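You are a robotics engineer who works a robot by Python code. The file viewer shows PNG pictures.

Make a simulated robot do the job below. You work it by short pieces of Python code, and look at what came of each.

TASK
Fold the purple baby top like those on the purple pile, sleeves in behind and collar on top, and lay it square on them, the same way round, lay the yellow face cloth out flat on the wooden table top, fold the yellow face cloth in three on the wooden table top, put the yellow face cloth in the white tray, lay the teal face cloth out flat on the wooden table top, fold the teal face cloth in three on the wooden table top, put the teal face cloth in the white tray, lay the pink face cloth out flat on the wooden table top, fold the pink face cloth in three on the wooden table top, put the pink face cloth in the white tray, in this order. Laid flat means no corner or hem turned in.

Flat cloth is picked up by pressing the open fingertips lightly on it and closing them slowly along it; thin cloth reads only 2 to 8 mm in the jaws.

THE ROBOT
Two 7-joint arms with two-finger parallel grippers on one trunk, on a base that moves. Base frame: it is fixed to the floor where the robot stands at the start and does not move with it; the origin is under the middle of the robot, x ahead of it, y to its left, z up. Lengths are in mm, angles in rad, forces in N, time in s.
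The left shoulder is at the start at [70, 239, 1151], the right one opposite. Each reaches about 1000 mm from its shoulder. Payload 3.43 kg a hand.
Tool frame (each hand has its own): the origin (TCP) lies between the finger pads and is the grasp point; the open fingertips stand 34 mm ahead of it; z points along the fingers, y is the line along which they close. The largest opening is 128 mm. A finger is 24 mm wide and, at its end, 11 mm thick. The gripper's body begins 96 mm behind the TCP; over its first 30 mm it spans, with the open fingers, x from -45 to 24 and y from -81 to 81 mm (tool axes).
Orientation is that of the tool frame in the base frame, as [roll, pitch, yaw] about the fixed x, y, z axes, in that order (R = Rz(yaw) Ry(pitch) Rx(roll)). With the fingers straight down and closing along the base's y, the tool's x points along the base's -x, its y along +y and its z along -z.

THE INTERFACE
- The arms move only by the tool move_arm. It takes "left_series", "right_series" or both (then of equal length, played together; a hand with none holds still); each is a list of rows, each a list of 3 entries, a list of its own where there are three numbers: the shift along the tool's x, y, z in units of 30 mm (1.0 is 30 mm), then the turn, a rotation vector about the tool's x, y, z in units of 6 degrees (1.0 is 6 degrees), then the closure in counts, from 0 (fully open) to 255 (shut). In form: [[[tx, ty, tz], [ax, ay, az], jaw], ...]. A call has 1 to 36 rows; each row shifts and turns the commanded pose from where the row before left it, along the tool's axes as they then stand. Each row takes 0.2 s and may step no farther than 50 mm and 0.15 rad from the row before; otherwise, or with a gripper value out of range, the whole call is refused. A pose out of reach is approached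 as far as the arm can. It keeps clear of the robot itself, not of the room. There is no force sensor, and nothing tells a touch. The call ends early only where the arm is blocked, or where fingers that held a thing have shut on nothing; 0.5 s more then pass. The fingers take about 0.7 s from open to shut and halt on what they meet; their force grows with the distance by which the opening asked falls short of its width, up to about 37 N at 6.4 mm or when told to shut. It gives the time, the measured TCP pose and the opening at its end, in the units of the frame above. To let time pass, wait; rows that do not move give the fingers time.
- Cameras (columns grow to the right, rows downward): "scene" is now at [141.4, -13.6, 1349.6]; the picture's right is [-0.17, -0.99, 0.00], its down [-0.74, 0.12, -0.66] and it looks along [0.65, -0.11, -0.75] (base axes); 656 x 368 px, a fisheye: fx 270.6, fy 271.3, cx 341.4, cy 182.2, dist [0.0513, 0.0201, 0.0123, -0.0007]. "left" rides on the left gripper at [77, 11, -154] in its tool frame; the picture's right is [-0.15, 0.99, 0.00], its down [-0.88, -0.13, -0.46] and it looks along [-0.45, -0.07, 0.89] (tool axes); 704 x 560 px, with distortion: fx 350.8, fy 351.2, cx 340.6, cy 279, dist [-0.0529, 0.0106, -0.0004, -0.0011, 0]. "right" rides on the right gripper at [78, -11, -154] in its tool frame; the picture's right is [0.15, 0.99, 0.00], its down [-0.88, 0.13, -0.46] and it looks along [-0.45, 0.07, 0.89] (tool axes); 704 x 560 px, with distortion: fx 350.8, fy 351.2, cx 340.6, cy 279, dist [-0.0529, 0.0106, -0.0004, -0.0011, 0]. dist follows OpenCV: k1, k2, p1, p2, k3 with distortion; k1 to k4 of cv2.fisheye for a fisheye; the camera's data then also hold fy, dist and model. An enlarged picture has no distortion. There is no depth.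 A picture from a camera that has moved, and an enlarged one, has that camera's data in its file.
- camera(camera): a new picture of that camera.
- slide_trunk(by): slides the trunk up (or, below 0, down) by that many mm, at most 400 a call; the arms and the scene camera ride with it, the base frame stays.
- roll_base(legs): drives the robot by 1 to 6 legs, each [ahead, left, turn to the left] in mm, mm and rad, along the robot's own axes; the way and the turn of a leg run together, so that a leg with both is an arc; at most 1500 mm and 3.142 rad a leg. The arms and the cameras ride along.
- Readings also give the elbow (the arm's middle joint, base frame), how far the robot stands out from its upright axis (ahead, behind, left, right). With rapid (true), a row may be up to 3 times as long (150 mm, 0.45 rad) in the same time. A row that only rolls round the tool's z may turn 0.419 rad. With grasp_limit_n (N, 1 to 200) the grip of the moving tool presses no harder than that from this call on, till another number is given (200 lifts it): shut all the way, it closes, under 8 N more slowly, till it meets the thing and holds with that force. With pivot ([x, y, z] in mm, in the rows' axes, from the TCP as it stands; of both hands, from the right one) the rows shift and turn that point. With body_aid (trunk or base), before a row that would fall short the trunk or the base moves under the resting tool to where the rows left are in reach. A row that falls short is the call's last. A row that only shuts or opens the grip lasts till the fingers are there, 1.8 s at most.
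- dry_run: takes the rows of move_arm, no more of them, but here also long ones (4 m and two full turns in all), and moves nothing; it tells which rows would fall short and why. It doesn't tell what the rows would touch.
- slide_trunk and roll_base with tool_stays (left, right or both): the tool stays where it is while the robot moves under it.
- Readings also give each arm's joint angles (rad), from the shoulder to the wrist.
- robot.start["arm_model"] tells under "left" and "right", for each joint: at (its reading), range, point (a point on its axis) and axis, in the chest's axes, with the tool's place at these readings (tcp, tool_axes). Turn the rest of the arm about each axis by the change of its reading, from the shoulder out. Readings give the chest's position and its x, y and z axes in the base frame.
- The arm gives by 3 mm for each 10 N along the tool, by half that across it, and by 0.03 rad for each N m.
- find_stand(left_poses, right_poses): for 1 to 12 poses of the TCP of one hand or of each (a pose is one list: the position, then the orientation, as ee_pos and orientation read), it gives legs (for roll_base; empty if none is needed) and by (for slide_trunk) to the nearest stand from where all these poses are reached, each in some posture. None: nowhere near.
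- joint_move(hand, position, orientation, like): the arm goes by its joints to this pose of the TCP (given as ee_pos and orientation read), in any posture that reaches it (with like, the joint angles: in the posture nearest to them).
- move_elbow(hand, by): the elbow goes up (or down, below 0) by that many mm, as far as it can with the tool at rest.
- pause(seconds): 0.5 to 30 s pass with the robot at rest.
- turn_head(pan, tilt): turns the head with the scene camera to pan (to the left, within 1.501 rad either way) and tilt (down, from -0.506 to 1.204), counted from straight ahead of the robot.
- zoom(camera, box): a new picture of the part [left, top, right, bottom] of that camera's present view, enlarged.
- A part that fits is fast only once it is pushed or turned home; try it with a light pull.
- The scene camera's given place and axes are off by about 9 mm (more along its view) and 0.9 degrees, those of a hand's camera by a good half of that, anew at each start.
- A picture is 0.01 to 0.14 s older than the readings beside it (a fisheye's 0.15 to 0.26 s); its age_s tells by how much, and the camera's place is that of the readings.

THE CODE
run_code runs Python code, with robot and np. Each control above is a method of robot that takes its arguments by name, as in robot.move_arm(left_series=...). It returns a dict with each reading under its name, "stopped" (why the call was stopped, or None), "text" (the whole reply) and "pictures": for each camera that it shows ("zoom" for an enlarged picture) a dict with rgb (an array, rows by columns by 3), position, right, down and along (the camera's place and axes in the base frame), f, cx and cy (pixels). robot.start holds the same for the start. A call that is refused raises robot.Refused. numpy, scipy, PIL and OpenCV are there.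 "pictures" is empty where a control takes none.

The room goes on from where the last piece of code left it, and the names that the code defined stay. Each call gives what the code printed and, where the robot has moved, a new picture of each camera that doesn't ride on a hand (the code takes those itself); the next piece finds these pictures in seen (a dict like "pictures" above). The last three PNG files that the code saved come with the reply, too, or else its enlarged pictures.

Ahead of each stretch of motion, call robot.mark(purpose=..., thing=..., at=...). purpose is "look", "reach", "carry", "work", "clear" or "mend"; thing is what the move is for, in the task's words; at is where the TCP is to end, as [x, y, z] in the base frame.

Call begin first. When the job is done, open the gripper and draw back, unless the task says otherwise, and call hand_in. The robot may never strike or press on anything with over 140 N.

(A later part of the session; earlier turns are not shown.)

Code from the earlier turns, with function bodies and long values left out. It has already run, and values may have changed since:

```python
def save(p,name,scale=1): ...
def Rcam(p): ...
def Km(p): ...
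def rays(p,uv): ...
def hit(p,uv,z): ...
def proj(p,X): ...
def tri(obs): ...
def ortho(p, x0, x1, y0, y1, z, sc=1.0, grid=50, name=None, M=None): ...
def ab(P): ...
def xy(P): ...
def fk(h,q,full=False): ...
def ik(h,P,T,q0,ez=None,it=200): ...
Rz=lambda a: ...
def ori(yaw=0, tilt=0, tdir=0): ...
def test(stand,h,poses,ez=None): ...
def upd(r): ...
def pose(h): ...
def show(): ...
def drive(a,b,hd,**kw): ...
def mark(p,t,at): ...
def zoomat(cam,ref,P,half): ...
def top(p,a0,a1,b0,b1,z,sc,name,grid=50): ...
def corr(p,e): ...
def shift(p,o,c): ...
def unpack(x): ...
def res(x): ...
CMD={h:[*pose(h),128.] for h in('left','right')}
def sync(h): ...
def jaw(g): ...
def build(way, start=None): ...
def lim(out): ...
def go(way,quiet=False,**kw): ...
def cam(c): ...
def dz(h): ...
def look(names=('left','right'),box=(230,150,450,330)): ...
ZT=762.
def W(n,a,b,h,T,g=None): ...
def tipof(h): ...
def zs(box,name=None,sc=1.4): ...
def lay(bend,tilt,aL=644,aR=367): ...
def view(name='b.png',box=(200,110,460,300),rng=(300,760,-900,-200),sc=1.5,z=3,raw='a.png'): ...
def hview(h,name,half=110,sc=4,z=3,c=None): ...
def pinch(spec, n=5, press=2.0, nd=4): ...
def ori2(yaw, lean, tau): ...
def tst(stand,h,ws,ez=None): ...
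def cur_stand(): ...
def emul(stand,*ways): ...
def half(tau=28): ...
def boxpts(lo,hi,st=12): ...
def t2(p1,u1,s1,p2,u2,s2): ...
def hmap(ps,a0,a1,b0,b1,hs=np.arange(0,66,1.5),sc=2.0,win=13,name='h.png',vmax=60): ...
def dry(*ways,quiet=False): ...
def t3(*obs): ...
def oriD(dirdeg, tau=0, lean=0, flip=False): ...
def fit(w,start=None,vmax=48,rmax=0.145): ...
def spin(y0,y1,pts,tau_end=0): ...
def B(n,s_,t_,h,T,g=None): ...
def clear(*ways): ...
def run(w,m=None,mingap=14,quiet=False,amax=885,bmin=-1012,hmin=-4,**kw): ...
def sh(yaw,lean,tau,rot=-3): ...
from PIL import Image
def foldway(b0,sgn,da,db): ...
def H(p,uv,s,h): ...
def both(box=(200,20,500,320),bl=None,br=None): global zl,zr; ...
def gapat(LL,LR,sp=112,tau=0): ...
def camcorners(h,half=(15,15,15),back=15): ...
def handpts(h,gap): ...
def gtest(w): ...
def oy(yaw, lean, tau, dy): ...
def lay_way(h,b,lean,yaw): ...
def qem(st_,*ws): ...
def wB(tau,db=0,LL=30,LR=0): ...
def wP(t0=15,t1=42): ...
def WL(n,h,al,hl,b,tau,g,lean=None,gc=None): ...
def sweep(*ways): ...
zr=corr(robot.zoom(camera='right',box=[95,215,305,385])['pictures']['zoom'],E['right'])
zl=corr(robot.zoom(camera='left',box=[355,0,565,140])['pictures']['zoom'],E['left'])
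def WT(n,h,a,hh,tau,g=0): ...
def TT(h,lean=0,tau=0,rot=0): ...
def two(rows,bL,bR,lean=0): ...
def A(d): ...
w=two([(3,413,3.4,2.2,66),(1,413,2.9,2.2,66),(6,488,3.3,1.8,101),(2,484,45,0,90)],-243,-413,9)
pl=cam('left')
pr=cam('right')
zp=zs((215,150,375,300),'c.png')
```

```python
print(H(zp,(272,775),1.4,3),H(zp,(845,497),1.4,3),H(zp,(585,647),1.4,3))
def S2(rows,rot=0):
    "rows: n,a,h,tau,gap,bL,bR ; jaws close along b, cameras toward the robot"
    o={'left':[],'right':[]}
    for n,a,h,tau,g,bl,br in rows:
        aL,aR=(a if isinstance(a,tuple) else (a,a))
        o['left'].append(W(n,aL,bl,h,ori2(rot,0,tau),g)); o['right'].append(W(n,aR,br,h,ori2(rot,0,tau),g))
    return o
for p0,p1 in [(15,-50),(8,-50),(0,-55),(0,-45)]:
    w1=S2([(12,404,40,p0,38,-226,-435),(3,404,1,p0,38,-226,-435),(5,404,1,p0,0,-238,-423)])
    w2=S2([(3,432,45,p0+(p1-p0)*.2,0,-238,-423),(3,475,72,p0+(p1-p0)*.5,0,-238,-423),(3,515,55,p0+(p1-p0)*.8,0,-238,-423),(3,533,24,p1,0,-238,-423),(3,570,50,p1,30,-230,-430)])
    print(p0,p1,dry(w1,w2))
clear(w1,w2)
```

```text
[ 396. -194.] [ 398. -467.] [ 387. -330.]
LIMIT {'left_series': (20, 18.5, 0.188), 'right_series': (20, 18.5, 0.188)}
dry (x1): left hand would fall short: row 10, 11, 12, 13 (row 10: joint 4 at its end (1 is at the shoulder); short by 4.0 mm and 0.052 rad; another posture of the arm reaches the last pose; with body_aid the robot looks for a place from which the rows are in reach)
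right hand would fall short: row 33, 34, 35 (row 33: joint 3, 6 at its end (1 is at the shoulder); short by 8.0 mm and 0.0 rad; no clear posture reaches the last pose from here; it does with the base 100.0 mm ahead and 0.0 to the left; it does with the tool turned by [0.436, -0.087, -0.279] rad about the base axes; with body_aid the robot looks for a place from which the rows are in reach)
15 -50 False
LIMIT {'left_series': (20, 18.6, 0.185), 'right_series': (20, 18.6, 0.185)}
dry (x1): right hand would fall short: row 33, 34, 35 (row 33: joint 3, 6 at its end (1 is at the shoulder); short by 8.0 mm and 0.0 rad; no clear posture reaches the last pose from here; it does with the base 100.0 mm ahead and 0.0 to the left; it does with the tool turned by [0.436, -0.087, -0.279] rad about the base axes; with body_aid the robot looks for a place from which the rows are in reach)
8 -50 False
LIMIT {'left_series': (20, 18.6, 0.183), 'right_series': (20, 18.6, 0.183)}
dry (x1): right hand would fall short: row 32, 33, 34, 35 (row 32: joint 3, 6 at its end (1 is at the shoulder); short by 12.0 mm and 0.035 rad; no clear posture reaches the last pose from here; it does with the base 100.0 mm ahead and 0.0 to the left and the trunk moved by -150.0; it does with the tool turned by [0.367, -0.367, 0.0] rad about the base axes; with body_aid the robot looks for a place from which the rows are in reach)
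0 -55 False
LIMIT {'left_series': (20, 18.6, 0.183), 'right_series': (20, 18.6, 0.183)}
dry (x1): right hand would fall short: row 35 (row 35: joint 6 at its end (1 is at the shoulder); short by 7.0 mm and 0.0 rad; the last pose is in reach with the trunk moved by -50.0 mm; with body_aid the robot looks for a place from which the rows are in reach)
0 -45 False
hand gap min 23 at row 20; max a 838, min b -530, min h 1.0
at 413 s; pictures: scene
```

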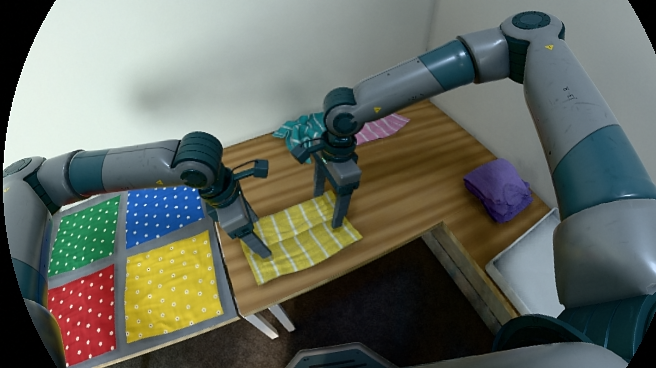

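```python
w1={'left':[W(6,440,-222,48,ori2(45,4,4),50),W(6,402,-225,30,ori2(0,0,7),38)],
    'right':[W(6,440,-440,48,ori2(-45,-4,4),50),W(6,403,-436,30,ori2(0,0,7),38)]}
r=run(w1,('reach','yellow face cloth',(400,-330,64)))
pl=cam('left'); pr=cam('right')
top(pl,360,520,-320,-160,ZT+3,4,'a.png',grid=20)
top(pr,360,520,-500,-340,ZT+3,4,'b.png',grid=20)
Image.fromarray(np.hstack([pl['rgb'],pr['rgb']])).save('c.png')
```

```text
hand gap min 25 at row 0; max a 565, min b -543, min h 28.5
dry (x1): every row is in reach
t 416.3 stop None stand [   9.8 -208.5] hd 26.6 chest z 1153.5
left [ 396.1 -225.8  825.2] z-ax [0.12, -0.0, -0.99] y-ax [0.0, 1.0, -0.0] gap 39.4 elbow [ 579.8   28.3 1124. ] q [1.52, 0.47, -1.88, 2.49, -1.95, 1.5, -0.76]
right [ 397.8 -437.6  825. ] z-ax [0.12, 0.0, -0.99] y-ax [0.0, 1.0, 0.0] gap 39.8 elbow [ 333.8 -718.4 1247. ] q [1.85, 0.4, -2.22, 2.32, -1.9, 1.01, -1.48]
  dev left [-1.8 -0.8 -0.5] rot 0.003 gap 39.4
  dev right [-1.  -1.6 -0.7] rot 0.005 gap 39.8
at 416 s; pictures: scene, a.png, b.png, c.png
```

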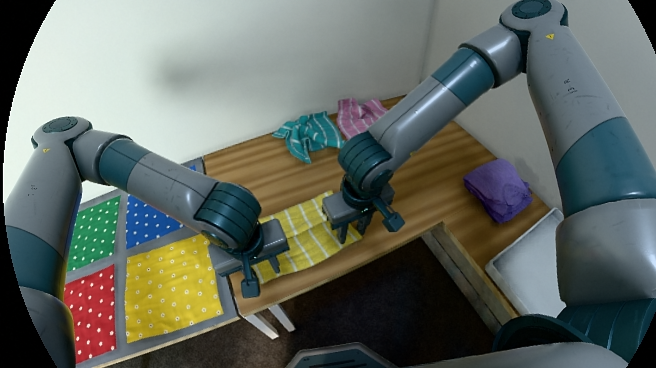

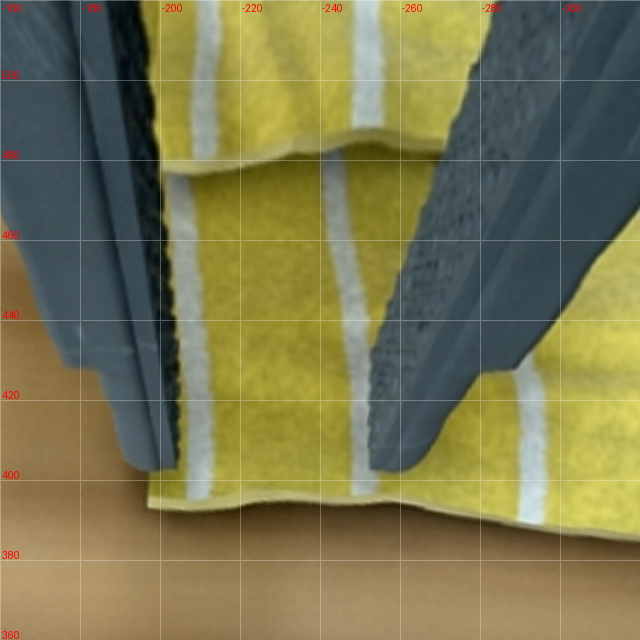

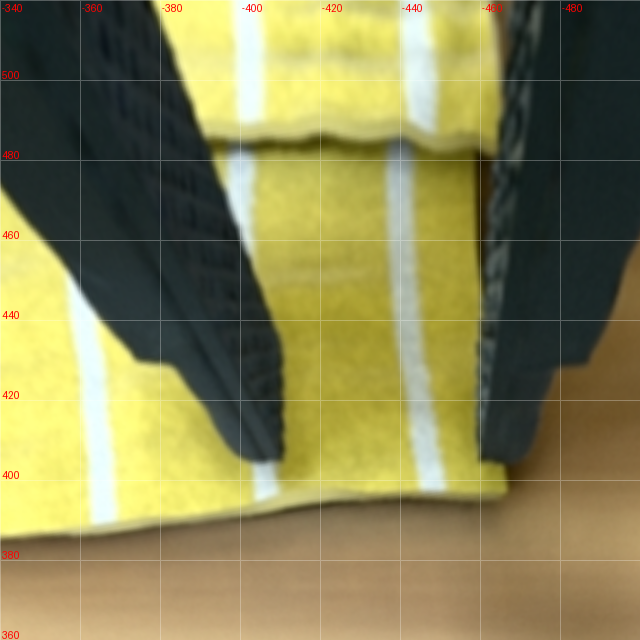

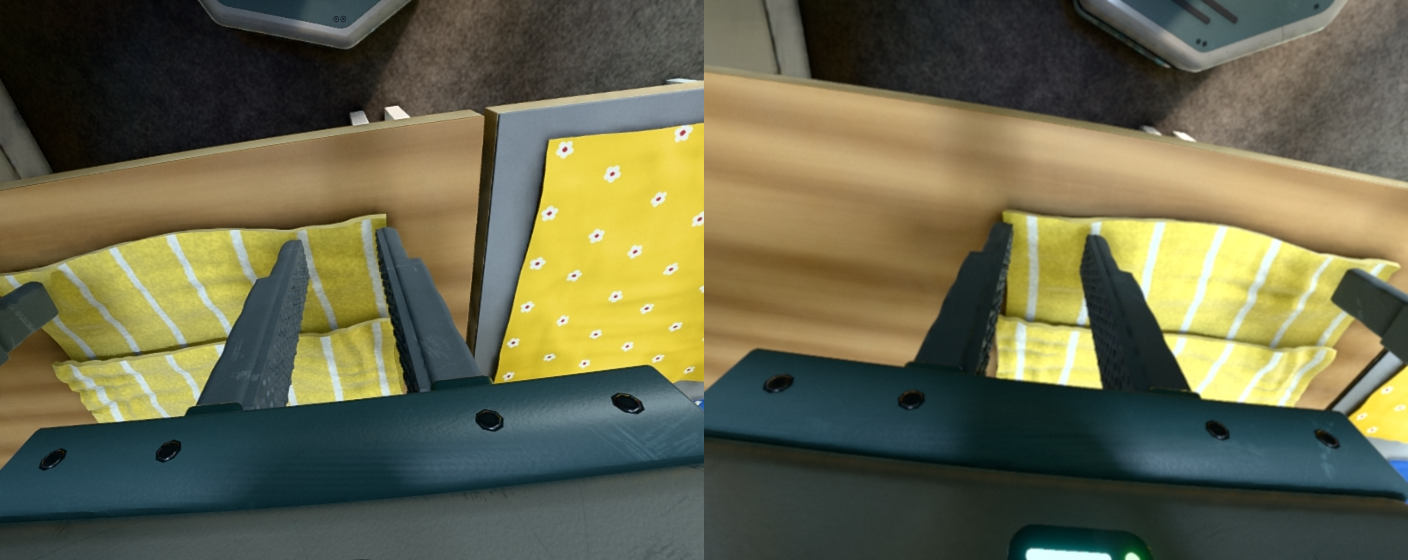

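```python
wp=S2([(2,405,1.8,7,38,-226,-435),(1,405,0.6,7,38,-226,-435),(6,405,0.6,7,0,-238,-423),(1,405,0.6,7,0,-238,-423)])
r=run(wp,('reach','yellow face cloth',(401,-330,35)))
both(bl=(200,120,480,340),br=(200,120,480,340))
zp=zs((215,150,375,300),'a.png')
```

```text
hand gap min 23 at row 9; max a 434, min b -517, min h -0.9
dry (x1): every row is in reach
!! time: 419.6
left_ee_pos: [450.8, 113.8, 798.4]
left_orientation: [-3.14, 0.122, -2.358]
left_finger_gap: 4.0
left_joint angles: [1.466, 0.443, -1.902, 2.433, -2.012, 1.492, -0.778]
left_elbow: [395.0, 422.0, 1101.0]
right_ee_pos: [583.5, -17.4, 798.5]
right_orientation: [3.138, 0.127, -2.36]
right_finger_gap: 6.8
right_joint angles: [1.766, 0.368, -2.204, 2.29, -1.969, 1.04, -1.449]
right_elbow: [747.0, -257.0, 1214.0]
left joints allow a turn about the tool's z of: [2.618, -4.014]
right joints allow a turn about the tool's z of: [4.887, -1.745]
trunk travel left (down, up): [-634.0, 306.0]
robot x, y, heading: [154.4, -140.5, 0.465]
stands out: [550.0, 300.0, 480.0, 450.0]
chest position: [160.5, -139.5, 1153.5]
chest axes: [[0.8923, 0.4514, -0.0036], [-0.4514, 0.8923, 0.0], [0.0033, 0.0016, 1.0]]
head pan, tilt: [-0.164, 0.845]
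stopped in row 8 (left hand): the held thing left the tool; the commanded pose is now the measured one
t 419.6 stop stopped in row 8 (left hand): the held thing left the tool; the commanded pose is now the measured one stand [   9.8 -208.5] hd 26.6 chest z 1153.5
left [ 399.2 -238.3  798.4] z-ax [0.12, -0.0, -0.99] y-ax [0.0, 1.0, -0.0] gap 4.0 elbow [ 577.7   19.1 1101. ] q [1.47, 0.44, -1.9, 2.43, -2.01, 1.49, -0.78]
right [ 400.3 -424.9  798.5] z-ax [0.13, 0.0, -0.99] y-ax [0.0, 1.0, 0.0] gap 6.8 elbow [ 346.5 -709.9 1214. ] q [1.77, 0.37, -2.2, 2.29, -1.97, 1.04, -1.45]
  dev left [-1.6 -0.3  2.1] rot 0.003 gap 4.0
  dev right [-0.6 -1.9  2.2] rot 0.007 gap 6.8
at 420 s; pictures: scene, b.png, c.png, a.png
```

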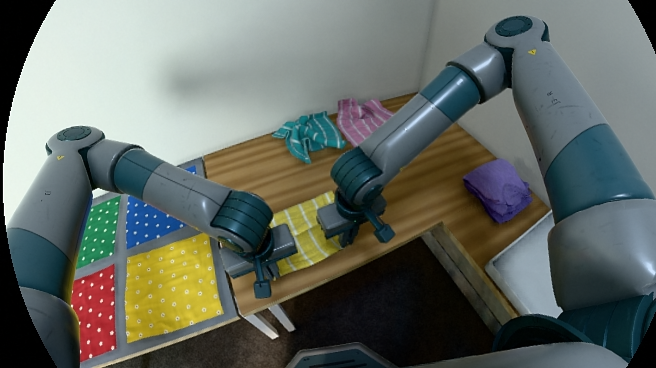

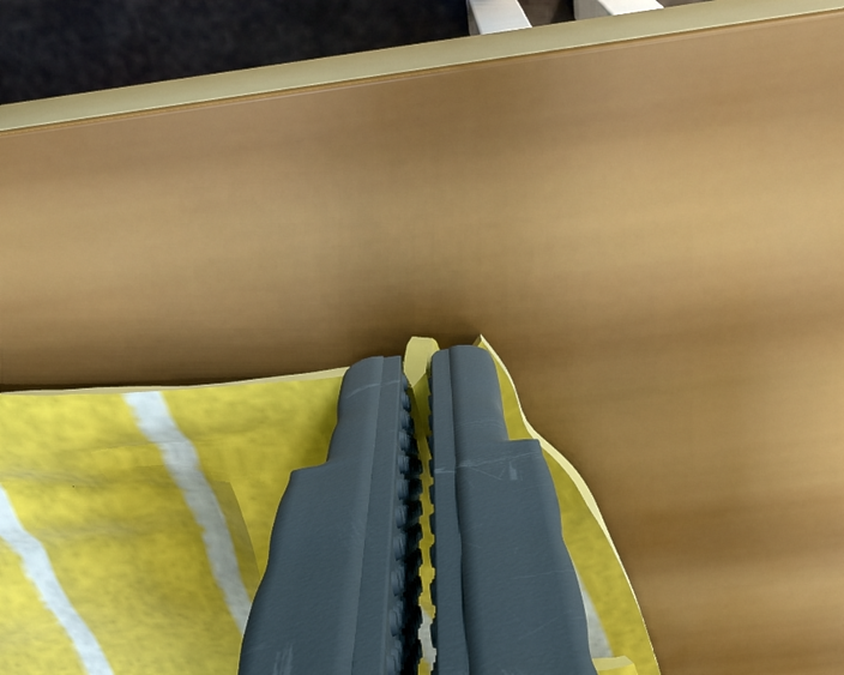

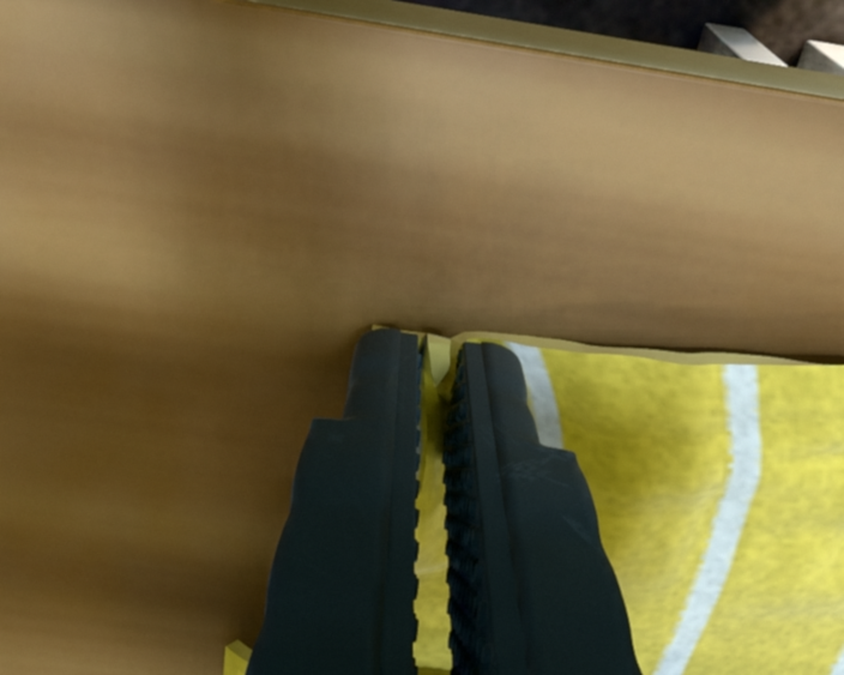

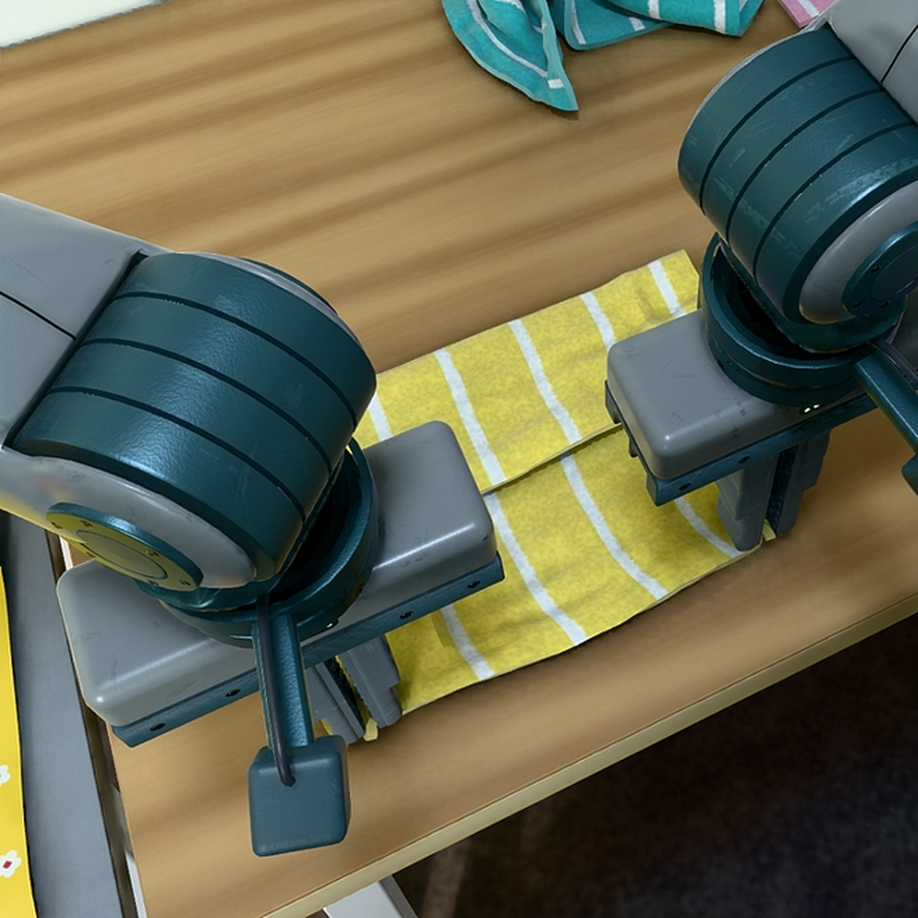

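```python
sync('left'); sync('right')
for h in CMD: CMD[h][2]=0
w=S2([(2,420,32,0,0,-237,-423),(2,448,58,-12,0,-237,-423)])
r=run(w,('work','yellow face cloth',(455,-330,91)))
both(bl=(130,100,530,400),br=(150,100,550,400))
zp=zs((215,150,375,300),'a.png')
```

```text
hand gap min 24 at row 2; max a 568, min b -507, min h 1.2
dry (x1): every row is in reach
t 421.1 stop None stand [   9.8 -208.5] hd 26.6 chest z 1154.3
left [ 454.9 -236.8  853.1] z-ax [-0.21, 0.0, -0.98] y-ax [0.0, 1.0, 0.0] gap 5.3 elbow [ 570.6   89.8 1141. ] q [1.55, 0.61, -1.76, 2.17, -1.49, 1.36, -1.3]
right [ 455.3 -422.6  852.6] z-ax [-0.21, 0.0, -0.98] y-ax [0.0, 1.0, 0.0] gap 3.7 elbow [ 357.8 -684.5 1246. ] q [1.83, 0.3, -2.11, 1.9, -1.26, 1.15, -2.05]
  dev left [-0.2  0.2 -0.2] rot 0.006 gap 5.3
  dev right [ 0.2  0.4 -0.7] rot 0.002 gap 3.7
at 421 s; pictures: scene, b.png, c.png, a.png
```

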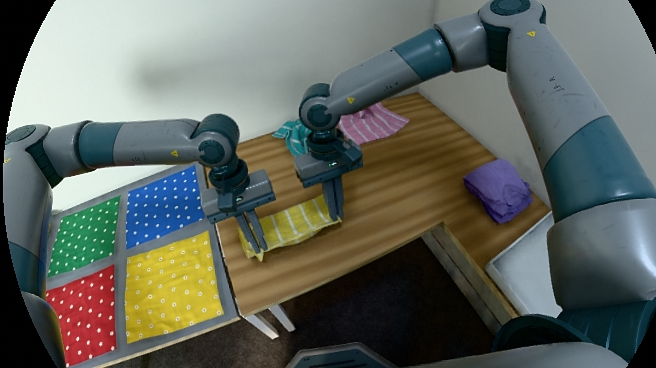

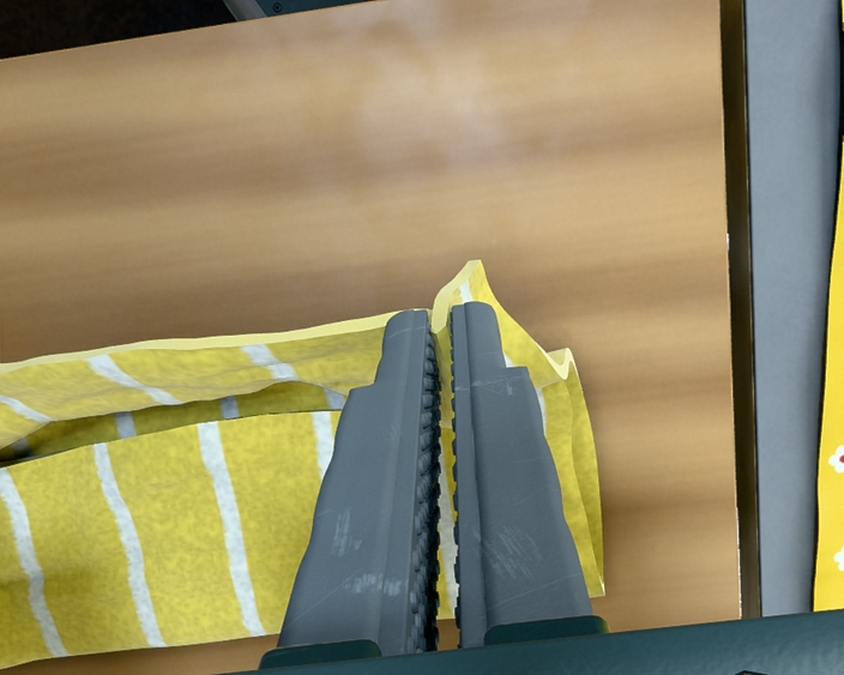

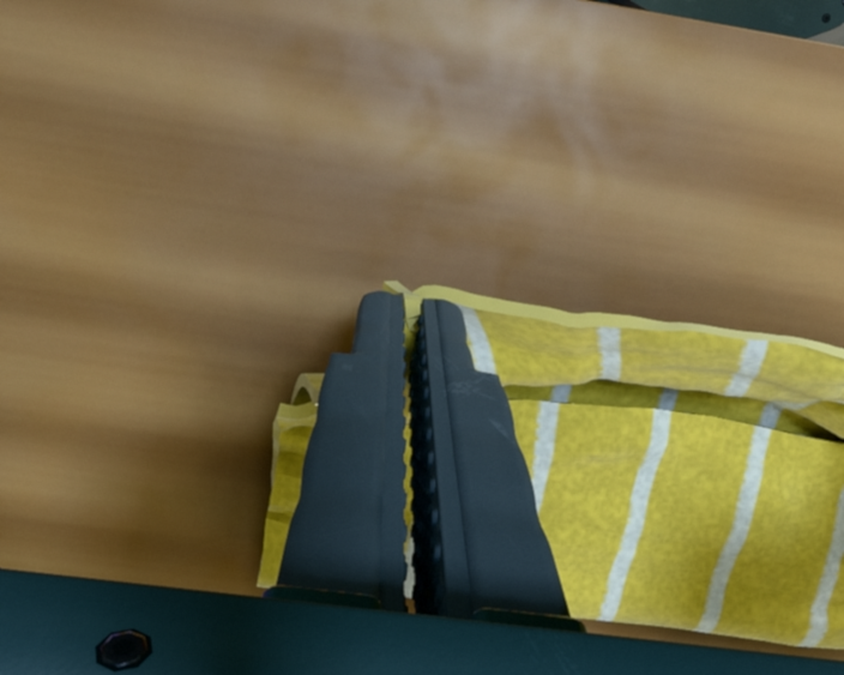

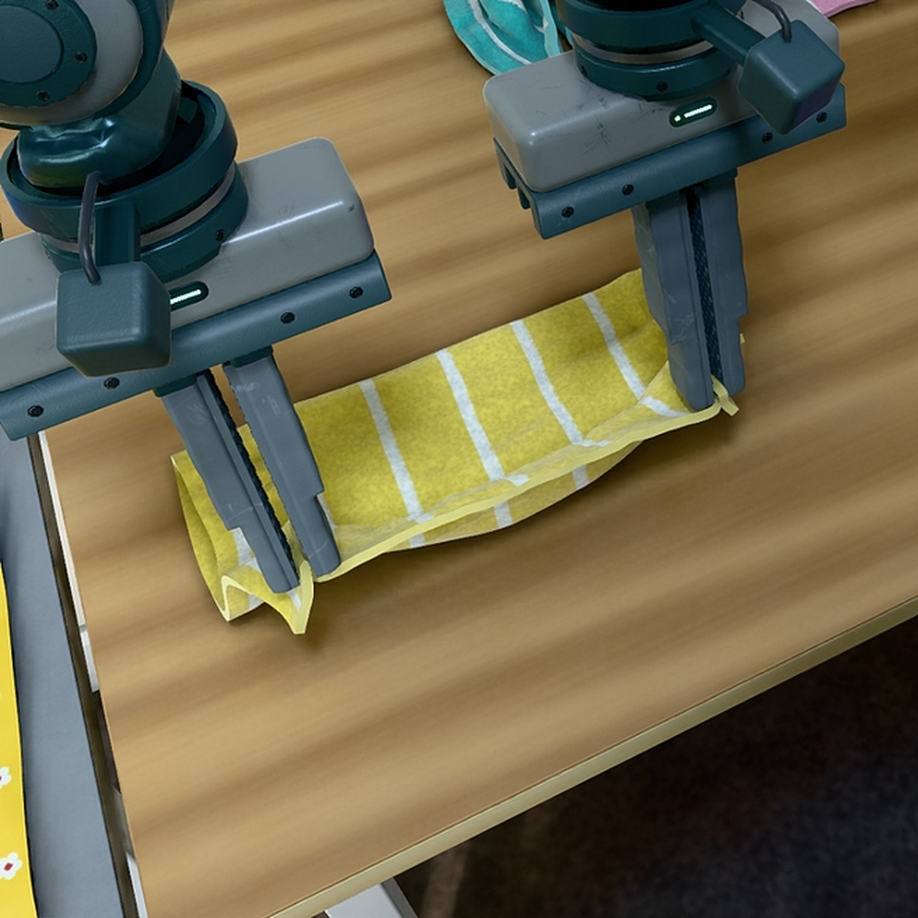

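```python
w=S2([(2,488,64,-26,0,-237,-423),(2,520,48,-39,0,-237,-423),(2,534,28,-47,0,-237,-423)])
r=run(w,('work','yellow face cloth',(559,-330,51)))
both(bl=(130,100,530,400),br=(150,100,550,400))
zp=zs((215,150,375,300),'a.png')
```

```text
hand gap min 24 at row 0; max a 809, min b -504, min h 19.2
dry (x1): every row is in reach
t 423.9 stop None stand [   9.8 -208.5] hd 26.6 chest z 1153.6
left [ 559.3 -236.5  812.5] z-ax [-0.73, -0.0, -0.68] y-ax [-0.0, 1.0, -0.0] gap 5.3 elbow [ 569.2   50.2 1069. ] q [1.36, 0.52, -1.7, 1.34, -0.96, 1.67, -2.04]
right [ 559.2 -423.1  812.6] z-ax [-0.73, -0.0, -0.68] y-ax [0.0, 1.0, -0.0] gap 3.7 elbow [ 424.3 -519.  1095. ] q [1.47, -0.11, -2.1, 0.66, -0.9, 1.94, -2.74]
  dev left [ 0.5  0.5 -0.7] rot 0.005 gap 5.3
  dev right [ 0.3 -0.1 -0.6] rot 0.006 gap 3.7
at 424 s; pictures: scene, b.png, c.png, a.png
```

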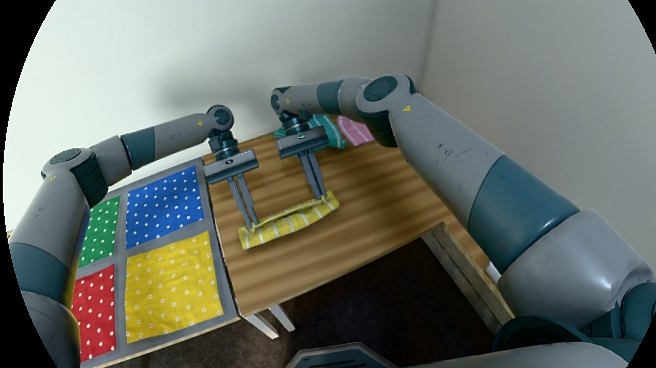

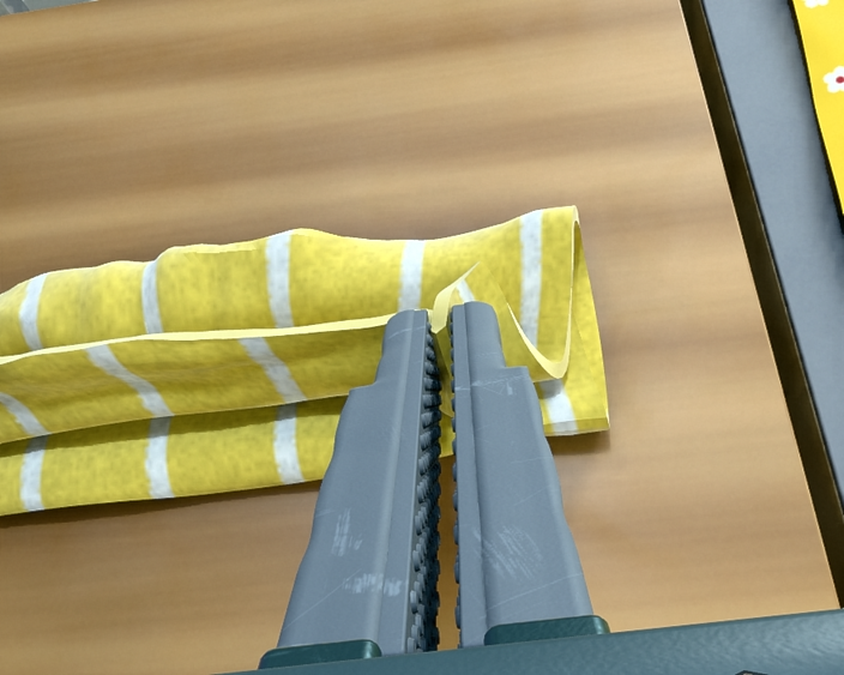

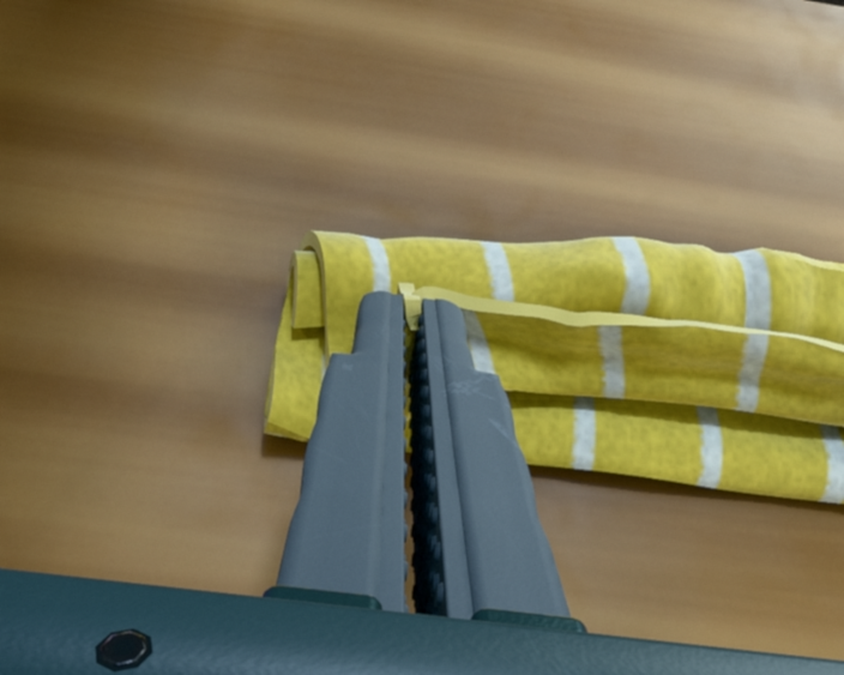

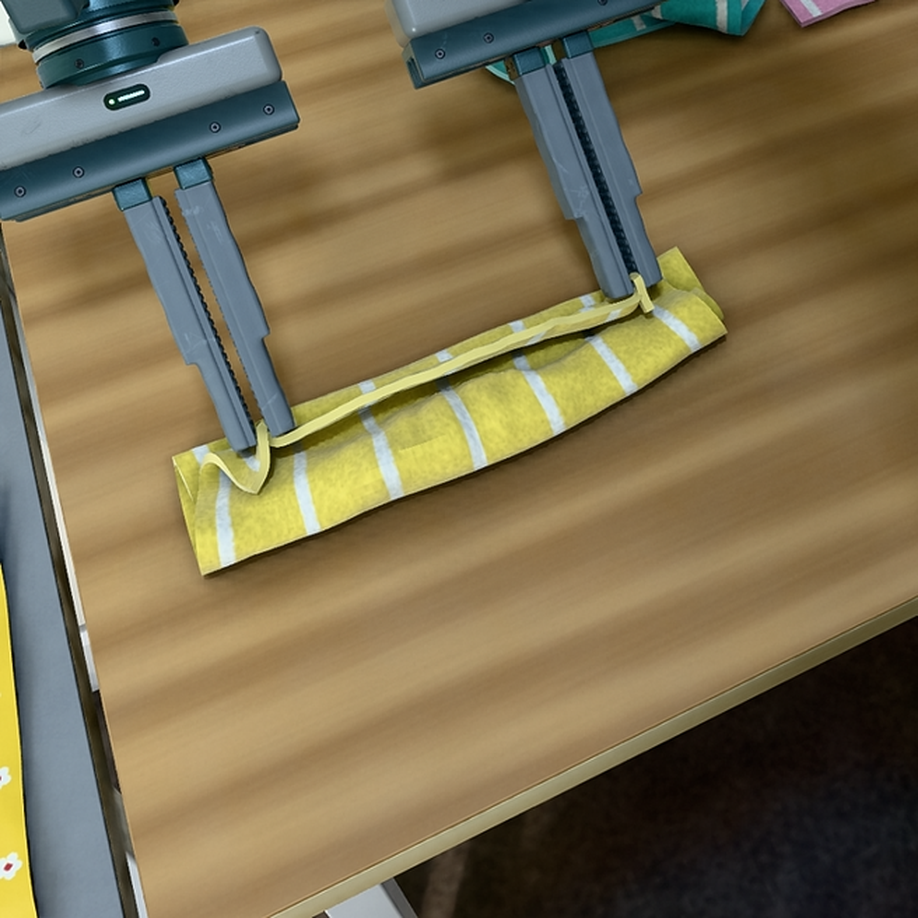

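```python
print('fold2 s4',t3((zl,(150,262),1.2),(zr,(750,250),1.2)),t3((zl,(150,262),1.2),(zp,(478,468),1.4)))
print('hem s3',t3((zl,(252,338),1.2),(zp,(368,405),1.4)))
print('L fold2 corner',t3((zl,(577,207),1.2),(zp,(203,573),1.4)),'L fold1',t3((zl,(608,428),1.2),(zp,(174,458),1.4)))
print('R fold2 corner',t3((zr,(310,232),1.2),(zp,(725,335),1.4)),'R fold1',t3((zr,(265,432),1.2),(zp,(677,248),1.4)))
print('turn',H(zl,(290,403),1.2,15),H(zr,(612,397),1.2,15))
top(zp,440,600,-490,-170,ZT+10,2.8,'a.png',grid=20)
```

```text
fold2 s4 (array([ 496.8, -322. ,   31.9]), [1.6, 1.6]) (array([ 487.3, -324. ,   16.2]), [5.7, 5.7])
hem s3 (array([ 529.3, -286.2,   34.9]), [3.0, 3.0])
L fold2 corner (array([ 490.5, -192.5,   16.4]), [0.1, 0.1]) L fold1 (array([ 560.2, -194. ,    9. ]), [0.4, 0.4])
R fold2 corner (array([ 499.4, -455.5,   16. ]), [0.3, 0.3]) R fold1 (array([ 564.1, -459.8,   11.9]), [0.7, 0.7])
turn [ 542. -285.] [ 541. -358.]
at 424 s; pictures: a.png
```

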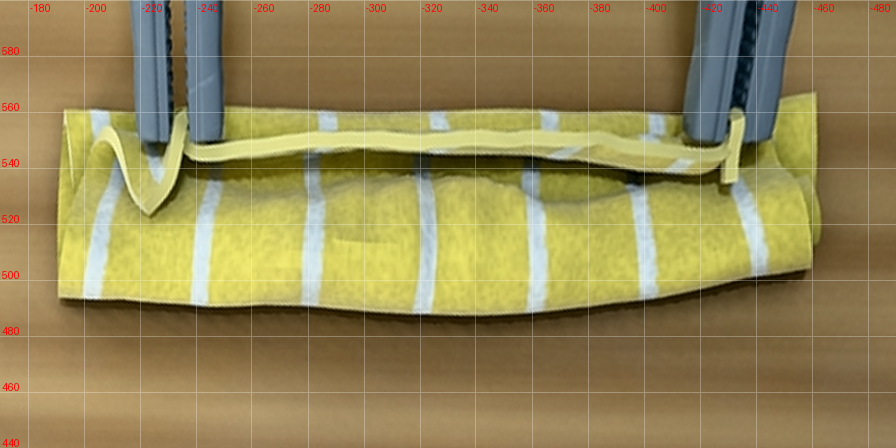

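```python
w=S2([(2,514,36,-47,0,-237,-423),(2,500,28,-48,0,-237,-423),(3,501,27,-48,34,-225,-435),(3,545,52,-42,36,-222,-438),(2,560,85,-25,36,-222,-438)])
r=run(w,('work','yellow face cloth',(525,-330,50)))
both(bl=(130,60,530,360),br=(150,60,550,360))
zp=zs((215,150,375,300),'a.png')
```

```text
hand gap min 24 at row 0; max a 809, min b -519, min h 18.1
dry (x1): every row is in reach
t 427.1 stop None stand [   9.8 -208.5] hd 26.6 chest z 1154.0
left [ 575.4 -221.5  876.7] z-ax [-0.42, -0.0, -0.91] y-ax [-0.0, 1.0, -0.0] gap 36.7 elbow [ 568.5   99.  1142. ] q [1.55, 0.64, -1.7, 1.68, -1.18, 1.53, -1.82]
right [ 573.7 -438.1  877.4] z-ax [-0.42, 0.0, -0.91] y-ax [-0.0, 1.0, 0.0] gap 34.3 elbow [ 400.9 -611.6 1208. ] q [1.73, 0.12, -2.06, 1.21, -0.97, 1.54, -2.52]
  dev left [ 1.1  0.5 -1.1] rot 0.001 gap 36.7
  dev right [-0.7 -0.1 -0.4] rot 0.001 gap 34.3
at 427 s; pictures: scene, b.png, c.png, a.png
```

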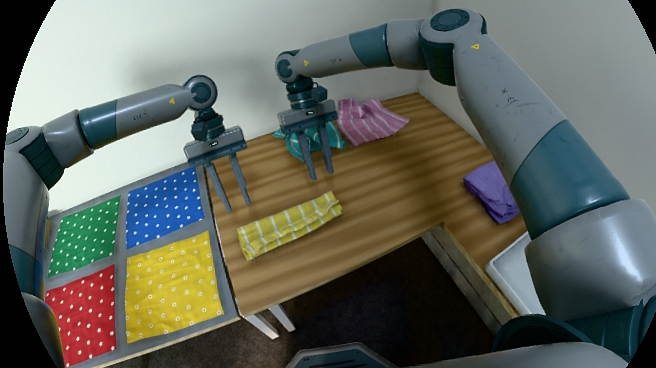

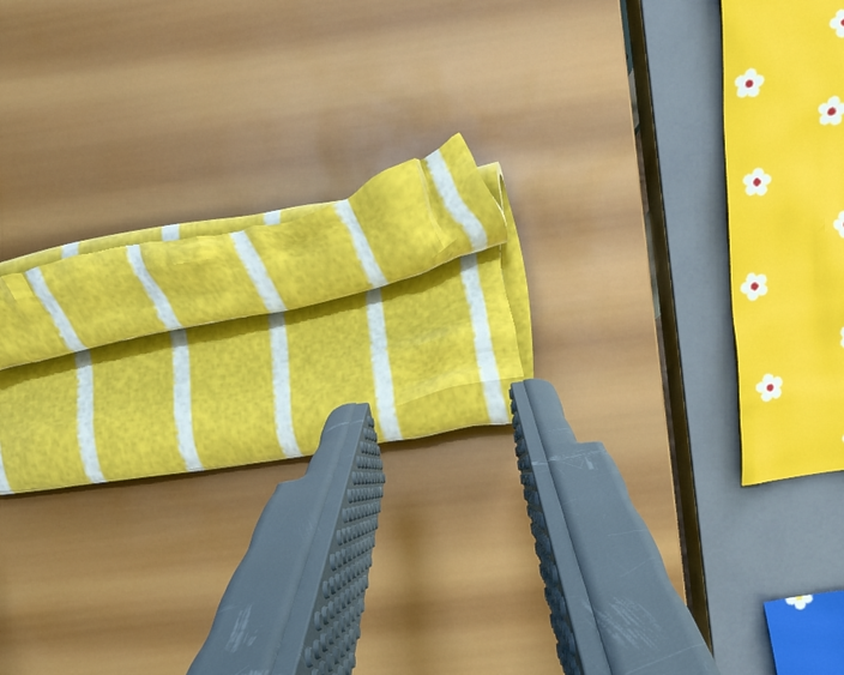

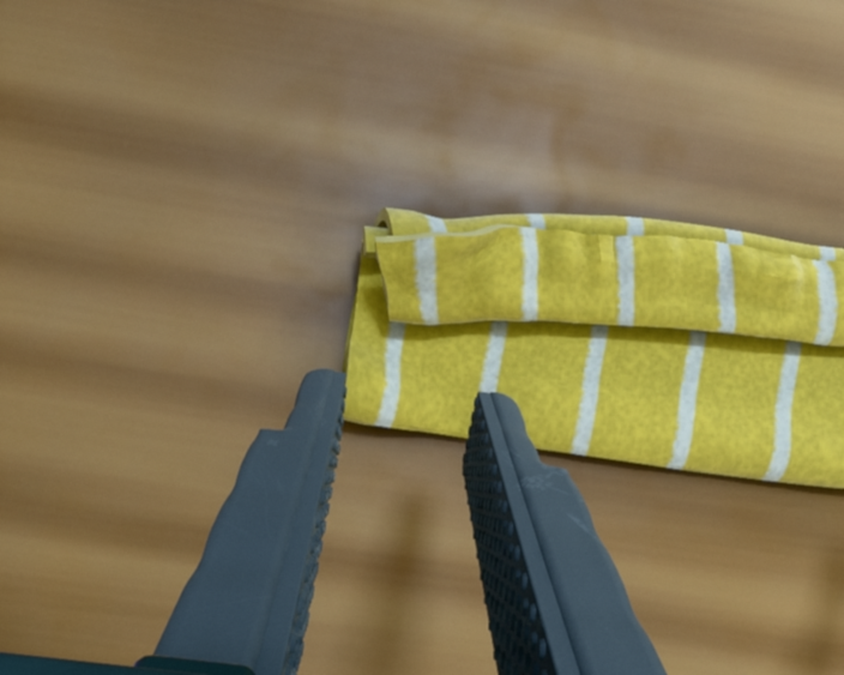

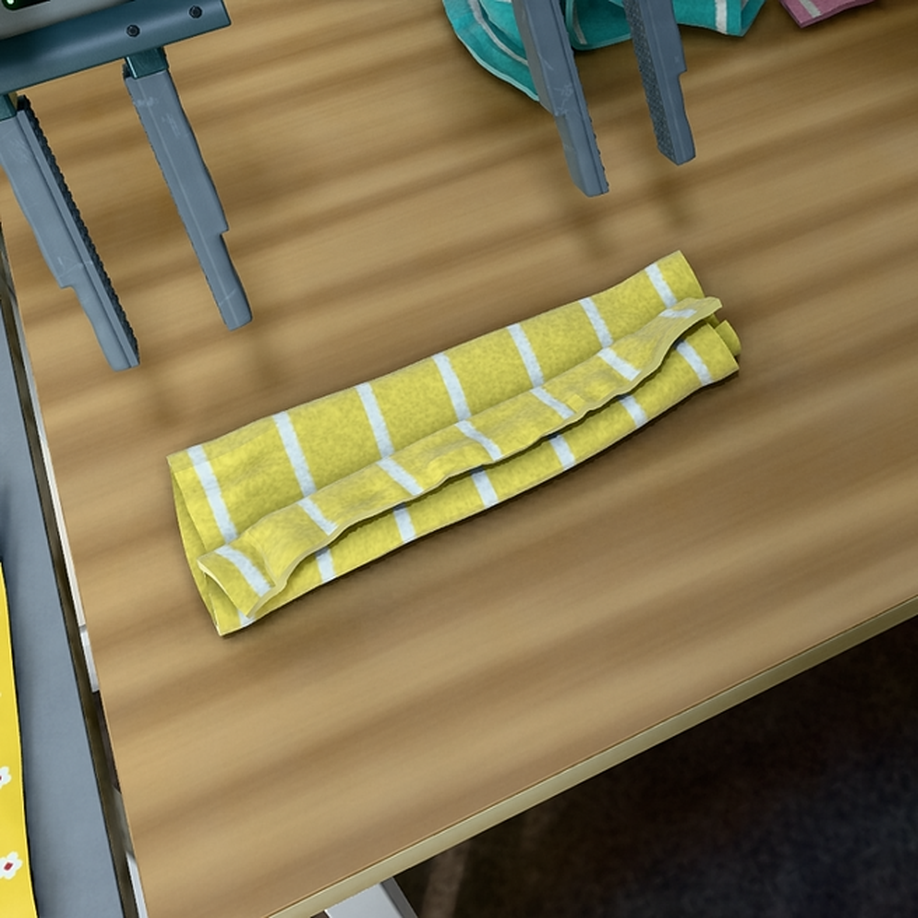

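```python
for nm,u1,u2 in [('hem2',(343,201),(332,534)),('hem3',(238,233),(418,495)),('hem4',(133,247),(498,459))]:
    print(nm,t3((zl,u1,1.2),(zp,u2,1.4)))
print('hem4 LR',t3((zl,(133,247),1.2),(zr,(727,243),1.2)),'hem5',t3((zl,(32,270),1.2),(zr,(624,237),1.2)))
print('hem6',t3((zr,(528,228),1.2),(zp,(638,378),1.4)),'hem7',t3((zr,(425,237),1.2),(zp,(690,316),1.4)))
print('turn4',t3((zl,(176,329),1.2),(zr,(728,332),1.2)),'fold2_4',t3((zl,(171,226),1.2),(zr,(734,231),1.2)),'fold1_4',t3((zl,(193,470),1.2),(zr,(676,468),1.2)))
print('flap1 at turn',t3((zl,(180,333),1.2),(zr,(698,334),1.2)))
z1_=zs((310,195,350,235),'a.png'); z2_=zs((228,225,268,265),'b.png')
```

```text
hem2 (array([ 474.8, -249.4,   30.2]), [0.6, 0.6])
hem3 (array([ 478.6, -289.6,   25.9]), [0.8, 0.8])
hem4 (array([ 478.4, -328.2,   27.8]), [0.8, 0.8])
hem4 LR (array([ 479.2, -327.2,   32. ]), [0.8, 0.8]) hem5 (array([ 482.4, -365.3,   32.4]), [0.3, 0.3])
hem6 (array([ 484.7, -401.2,   34.7]), [0.5, 0.5]) hem7 (array([ 497.3, -436.5,   47. ]), [0.6, 0.6])
turn4 (array([ 509. , -318.6,   25.3]), [0.5, 0.5]) fold2_4 (array([ 468.7, -318.1,   17.4]), [0.5, 0.5]) fold1_4 (array([ 561.1, -325.1,   12.5]), [0.1, 0.1])
flap1 at turn (array([ 507.6, -323.2,   10.7]), [0.2, 0.2])
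at 427 s; pictures: a.png, b.png
```

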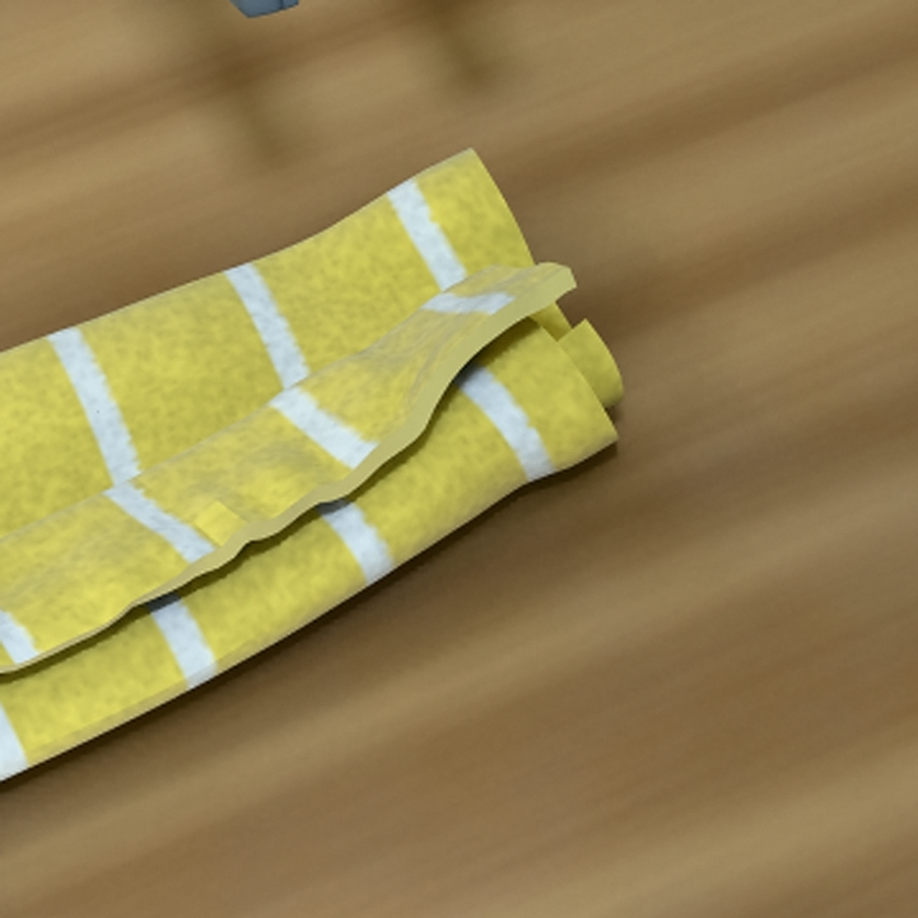

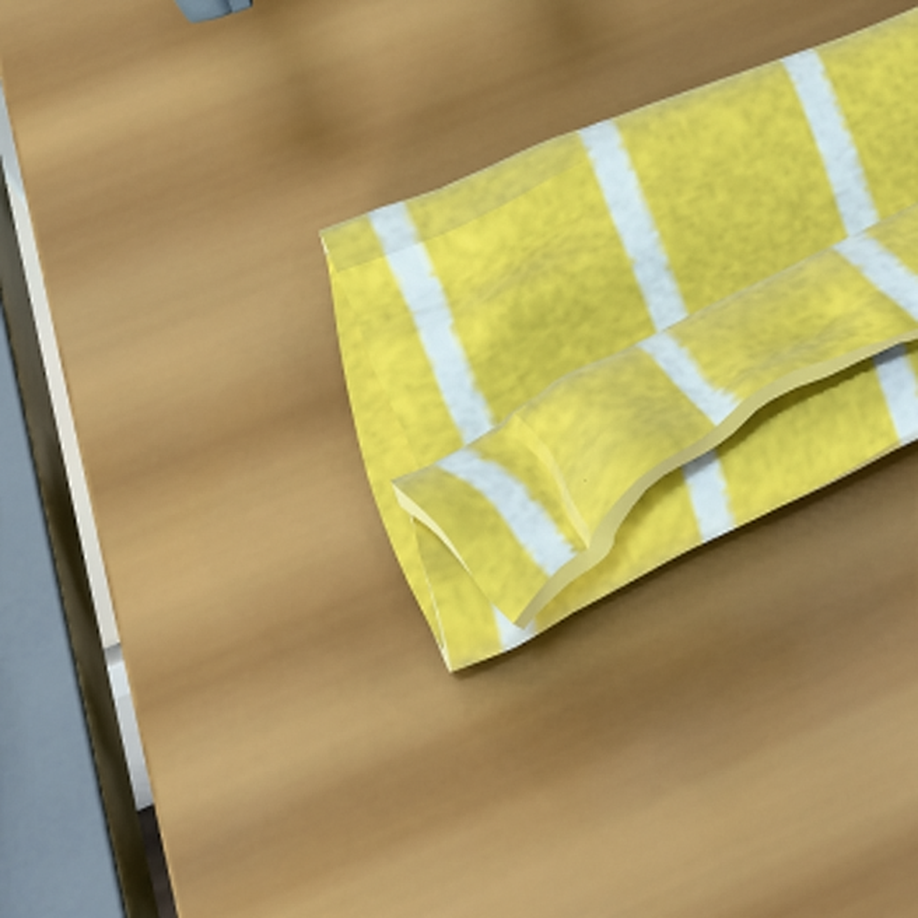

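```python
w=S2([(4,468,62,-6,42,-236,-418),(2,450,26,0,42,-236,-418),(3,503,22.5,0,42,-236,-418),(3,552,16,-4,42,-236,-418),(2,562,60,-6,42,-236,-418)])
r=run(w,('mend','yellow face cloth',(552,-327,50)))
both(bl=(100,130,560,430),br=(120,130,580,430))
zp=zs((215,150,375,300),'a.png')
```

```text
hand gap min 20 at row 4; max a 746, min b -519, min h 15.2
dry (x1): every row is in reach
t 431.2 stop None stand [   9.8 -208.5] hd 26.6 chest z 1152.7
left [ 565.9 -235.4  855.5] z-ax [-0.11, 0.0, -0.99] y-ax [-0.0, 1.0, 0.0] gap 41.8 elbow [ 569.2   96.9 1159. ] q [1.61, 0.63, -1.78, 1.93, -1.51, 1.37, -1.54]
right [ 565.3 -418.1  855. ] z-ax [-0.1, 0.0, -0.99] y-ax [-0.0, 1.0, 0.0] gap 42.5 elbow [ 380.4 -646.3 1236. ] q [1.8, 0.2, -2.09, 1.59, -1.24, 1.17, -2.23]
  dev left [ 0.3  0.6 -0.3] rot 0.003 gap 41.8
  dev right [-0.2 -0.1 -0.8] rot 0.002 gap 42.5
at 431 s; pictures: scene, b.png, c.png, a.png
```

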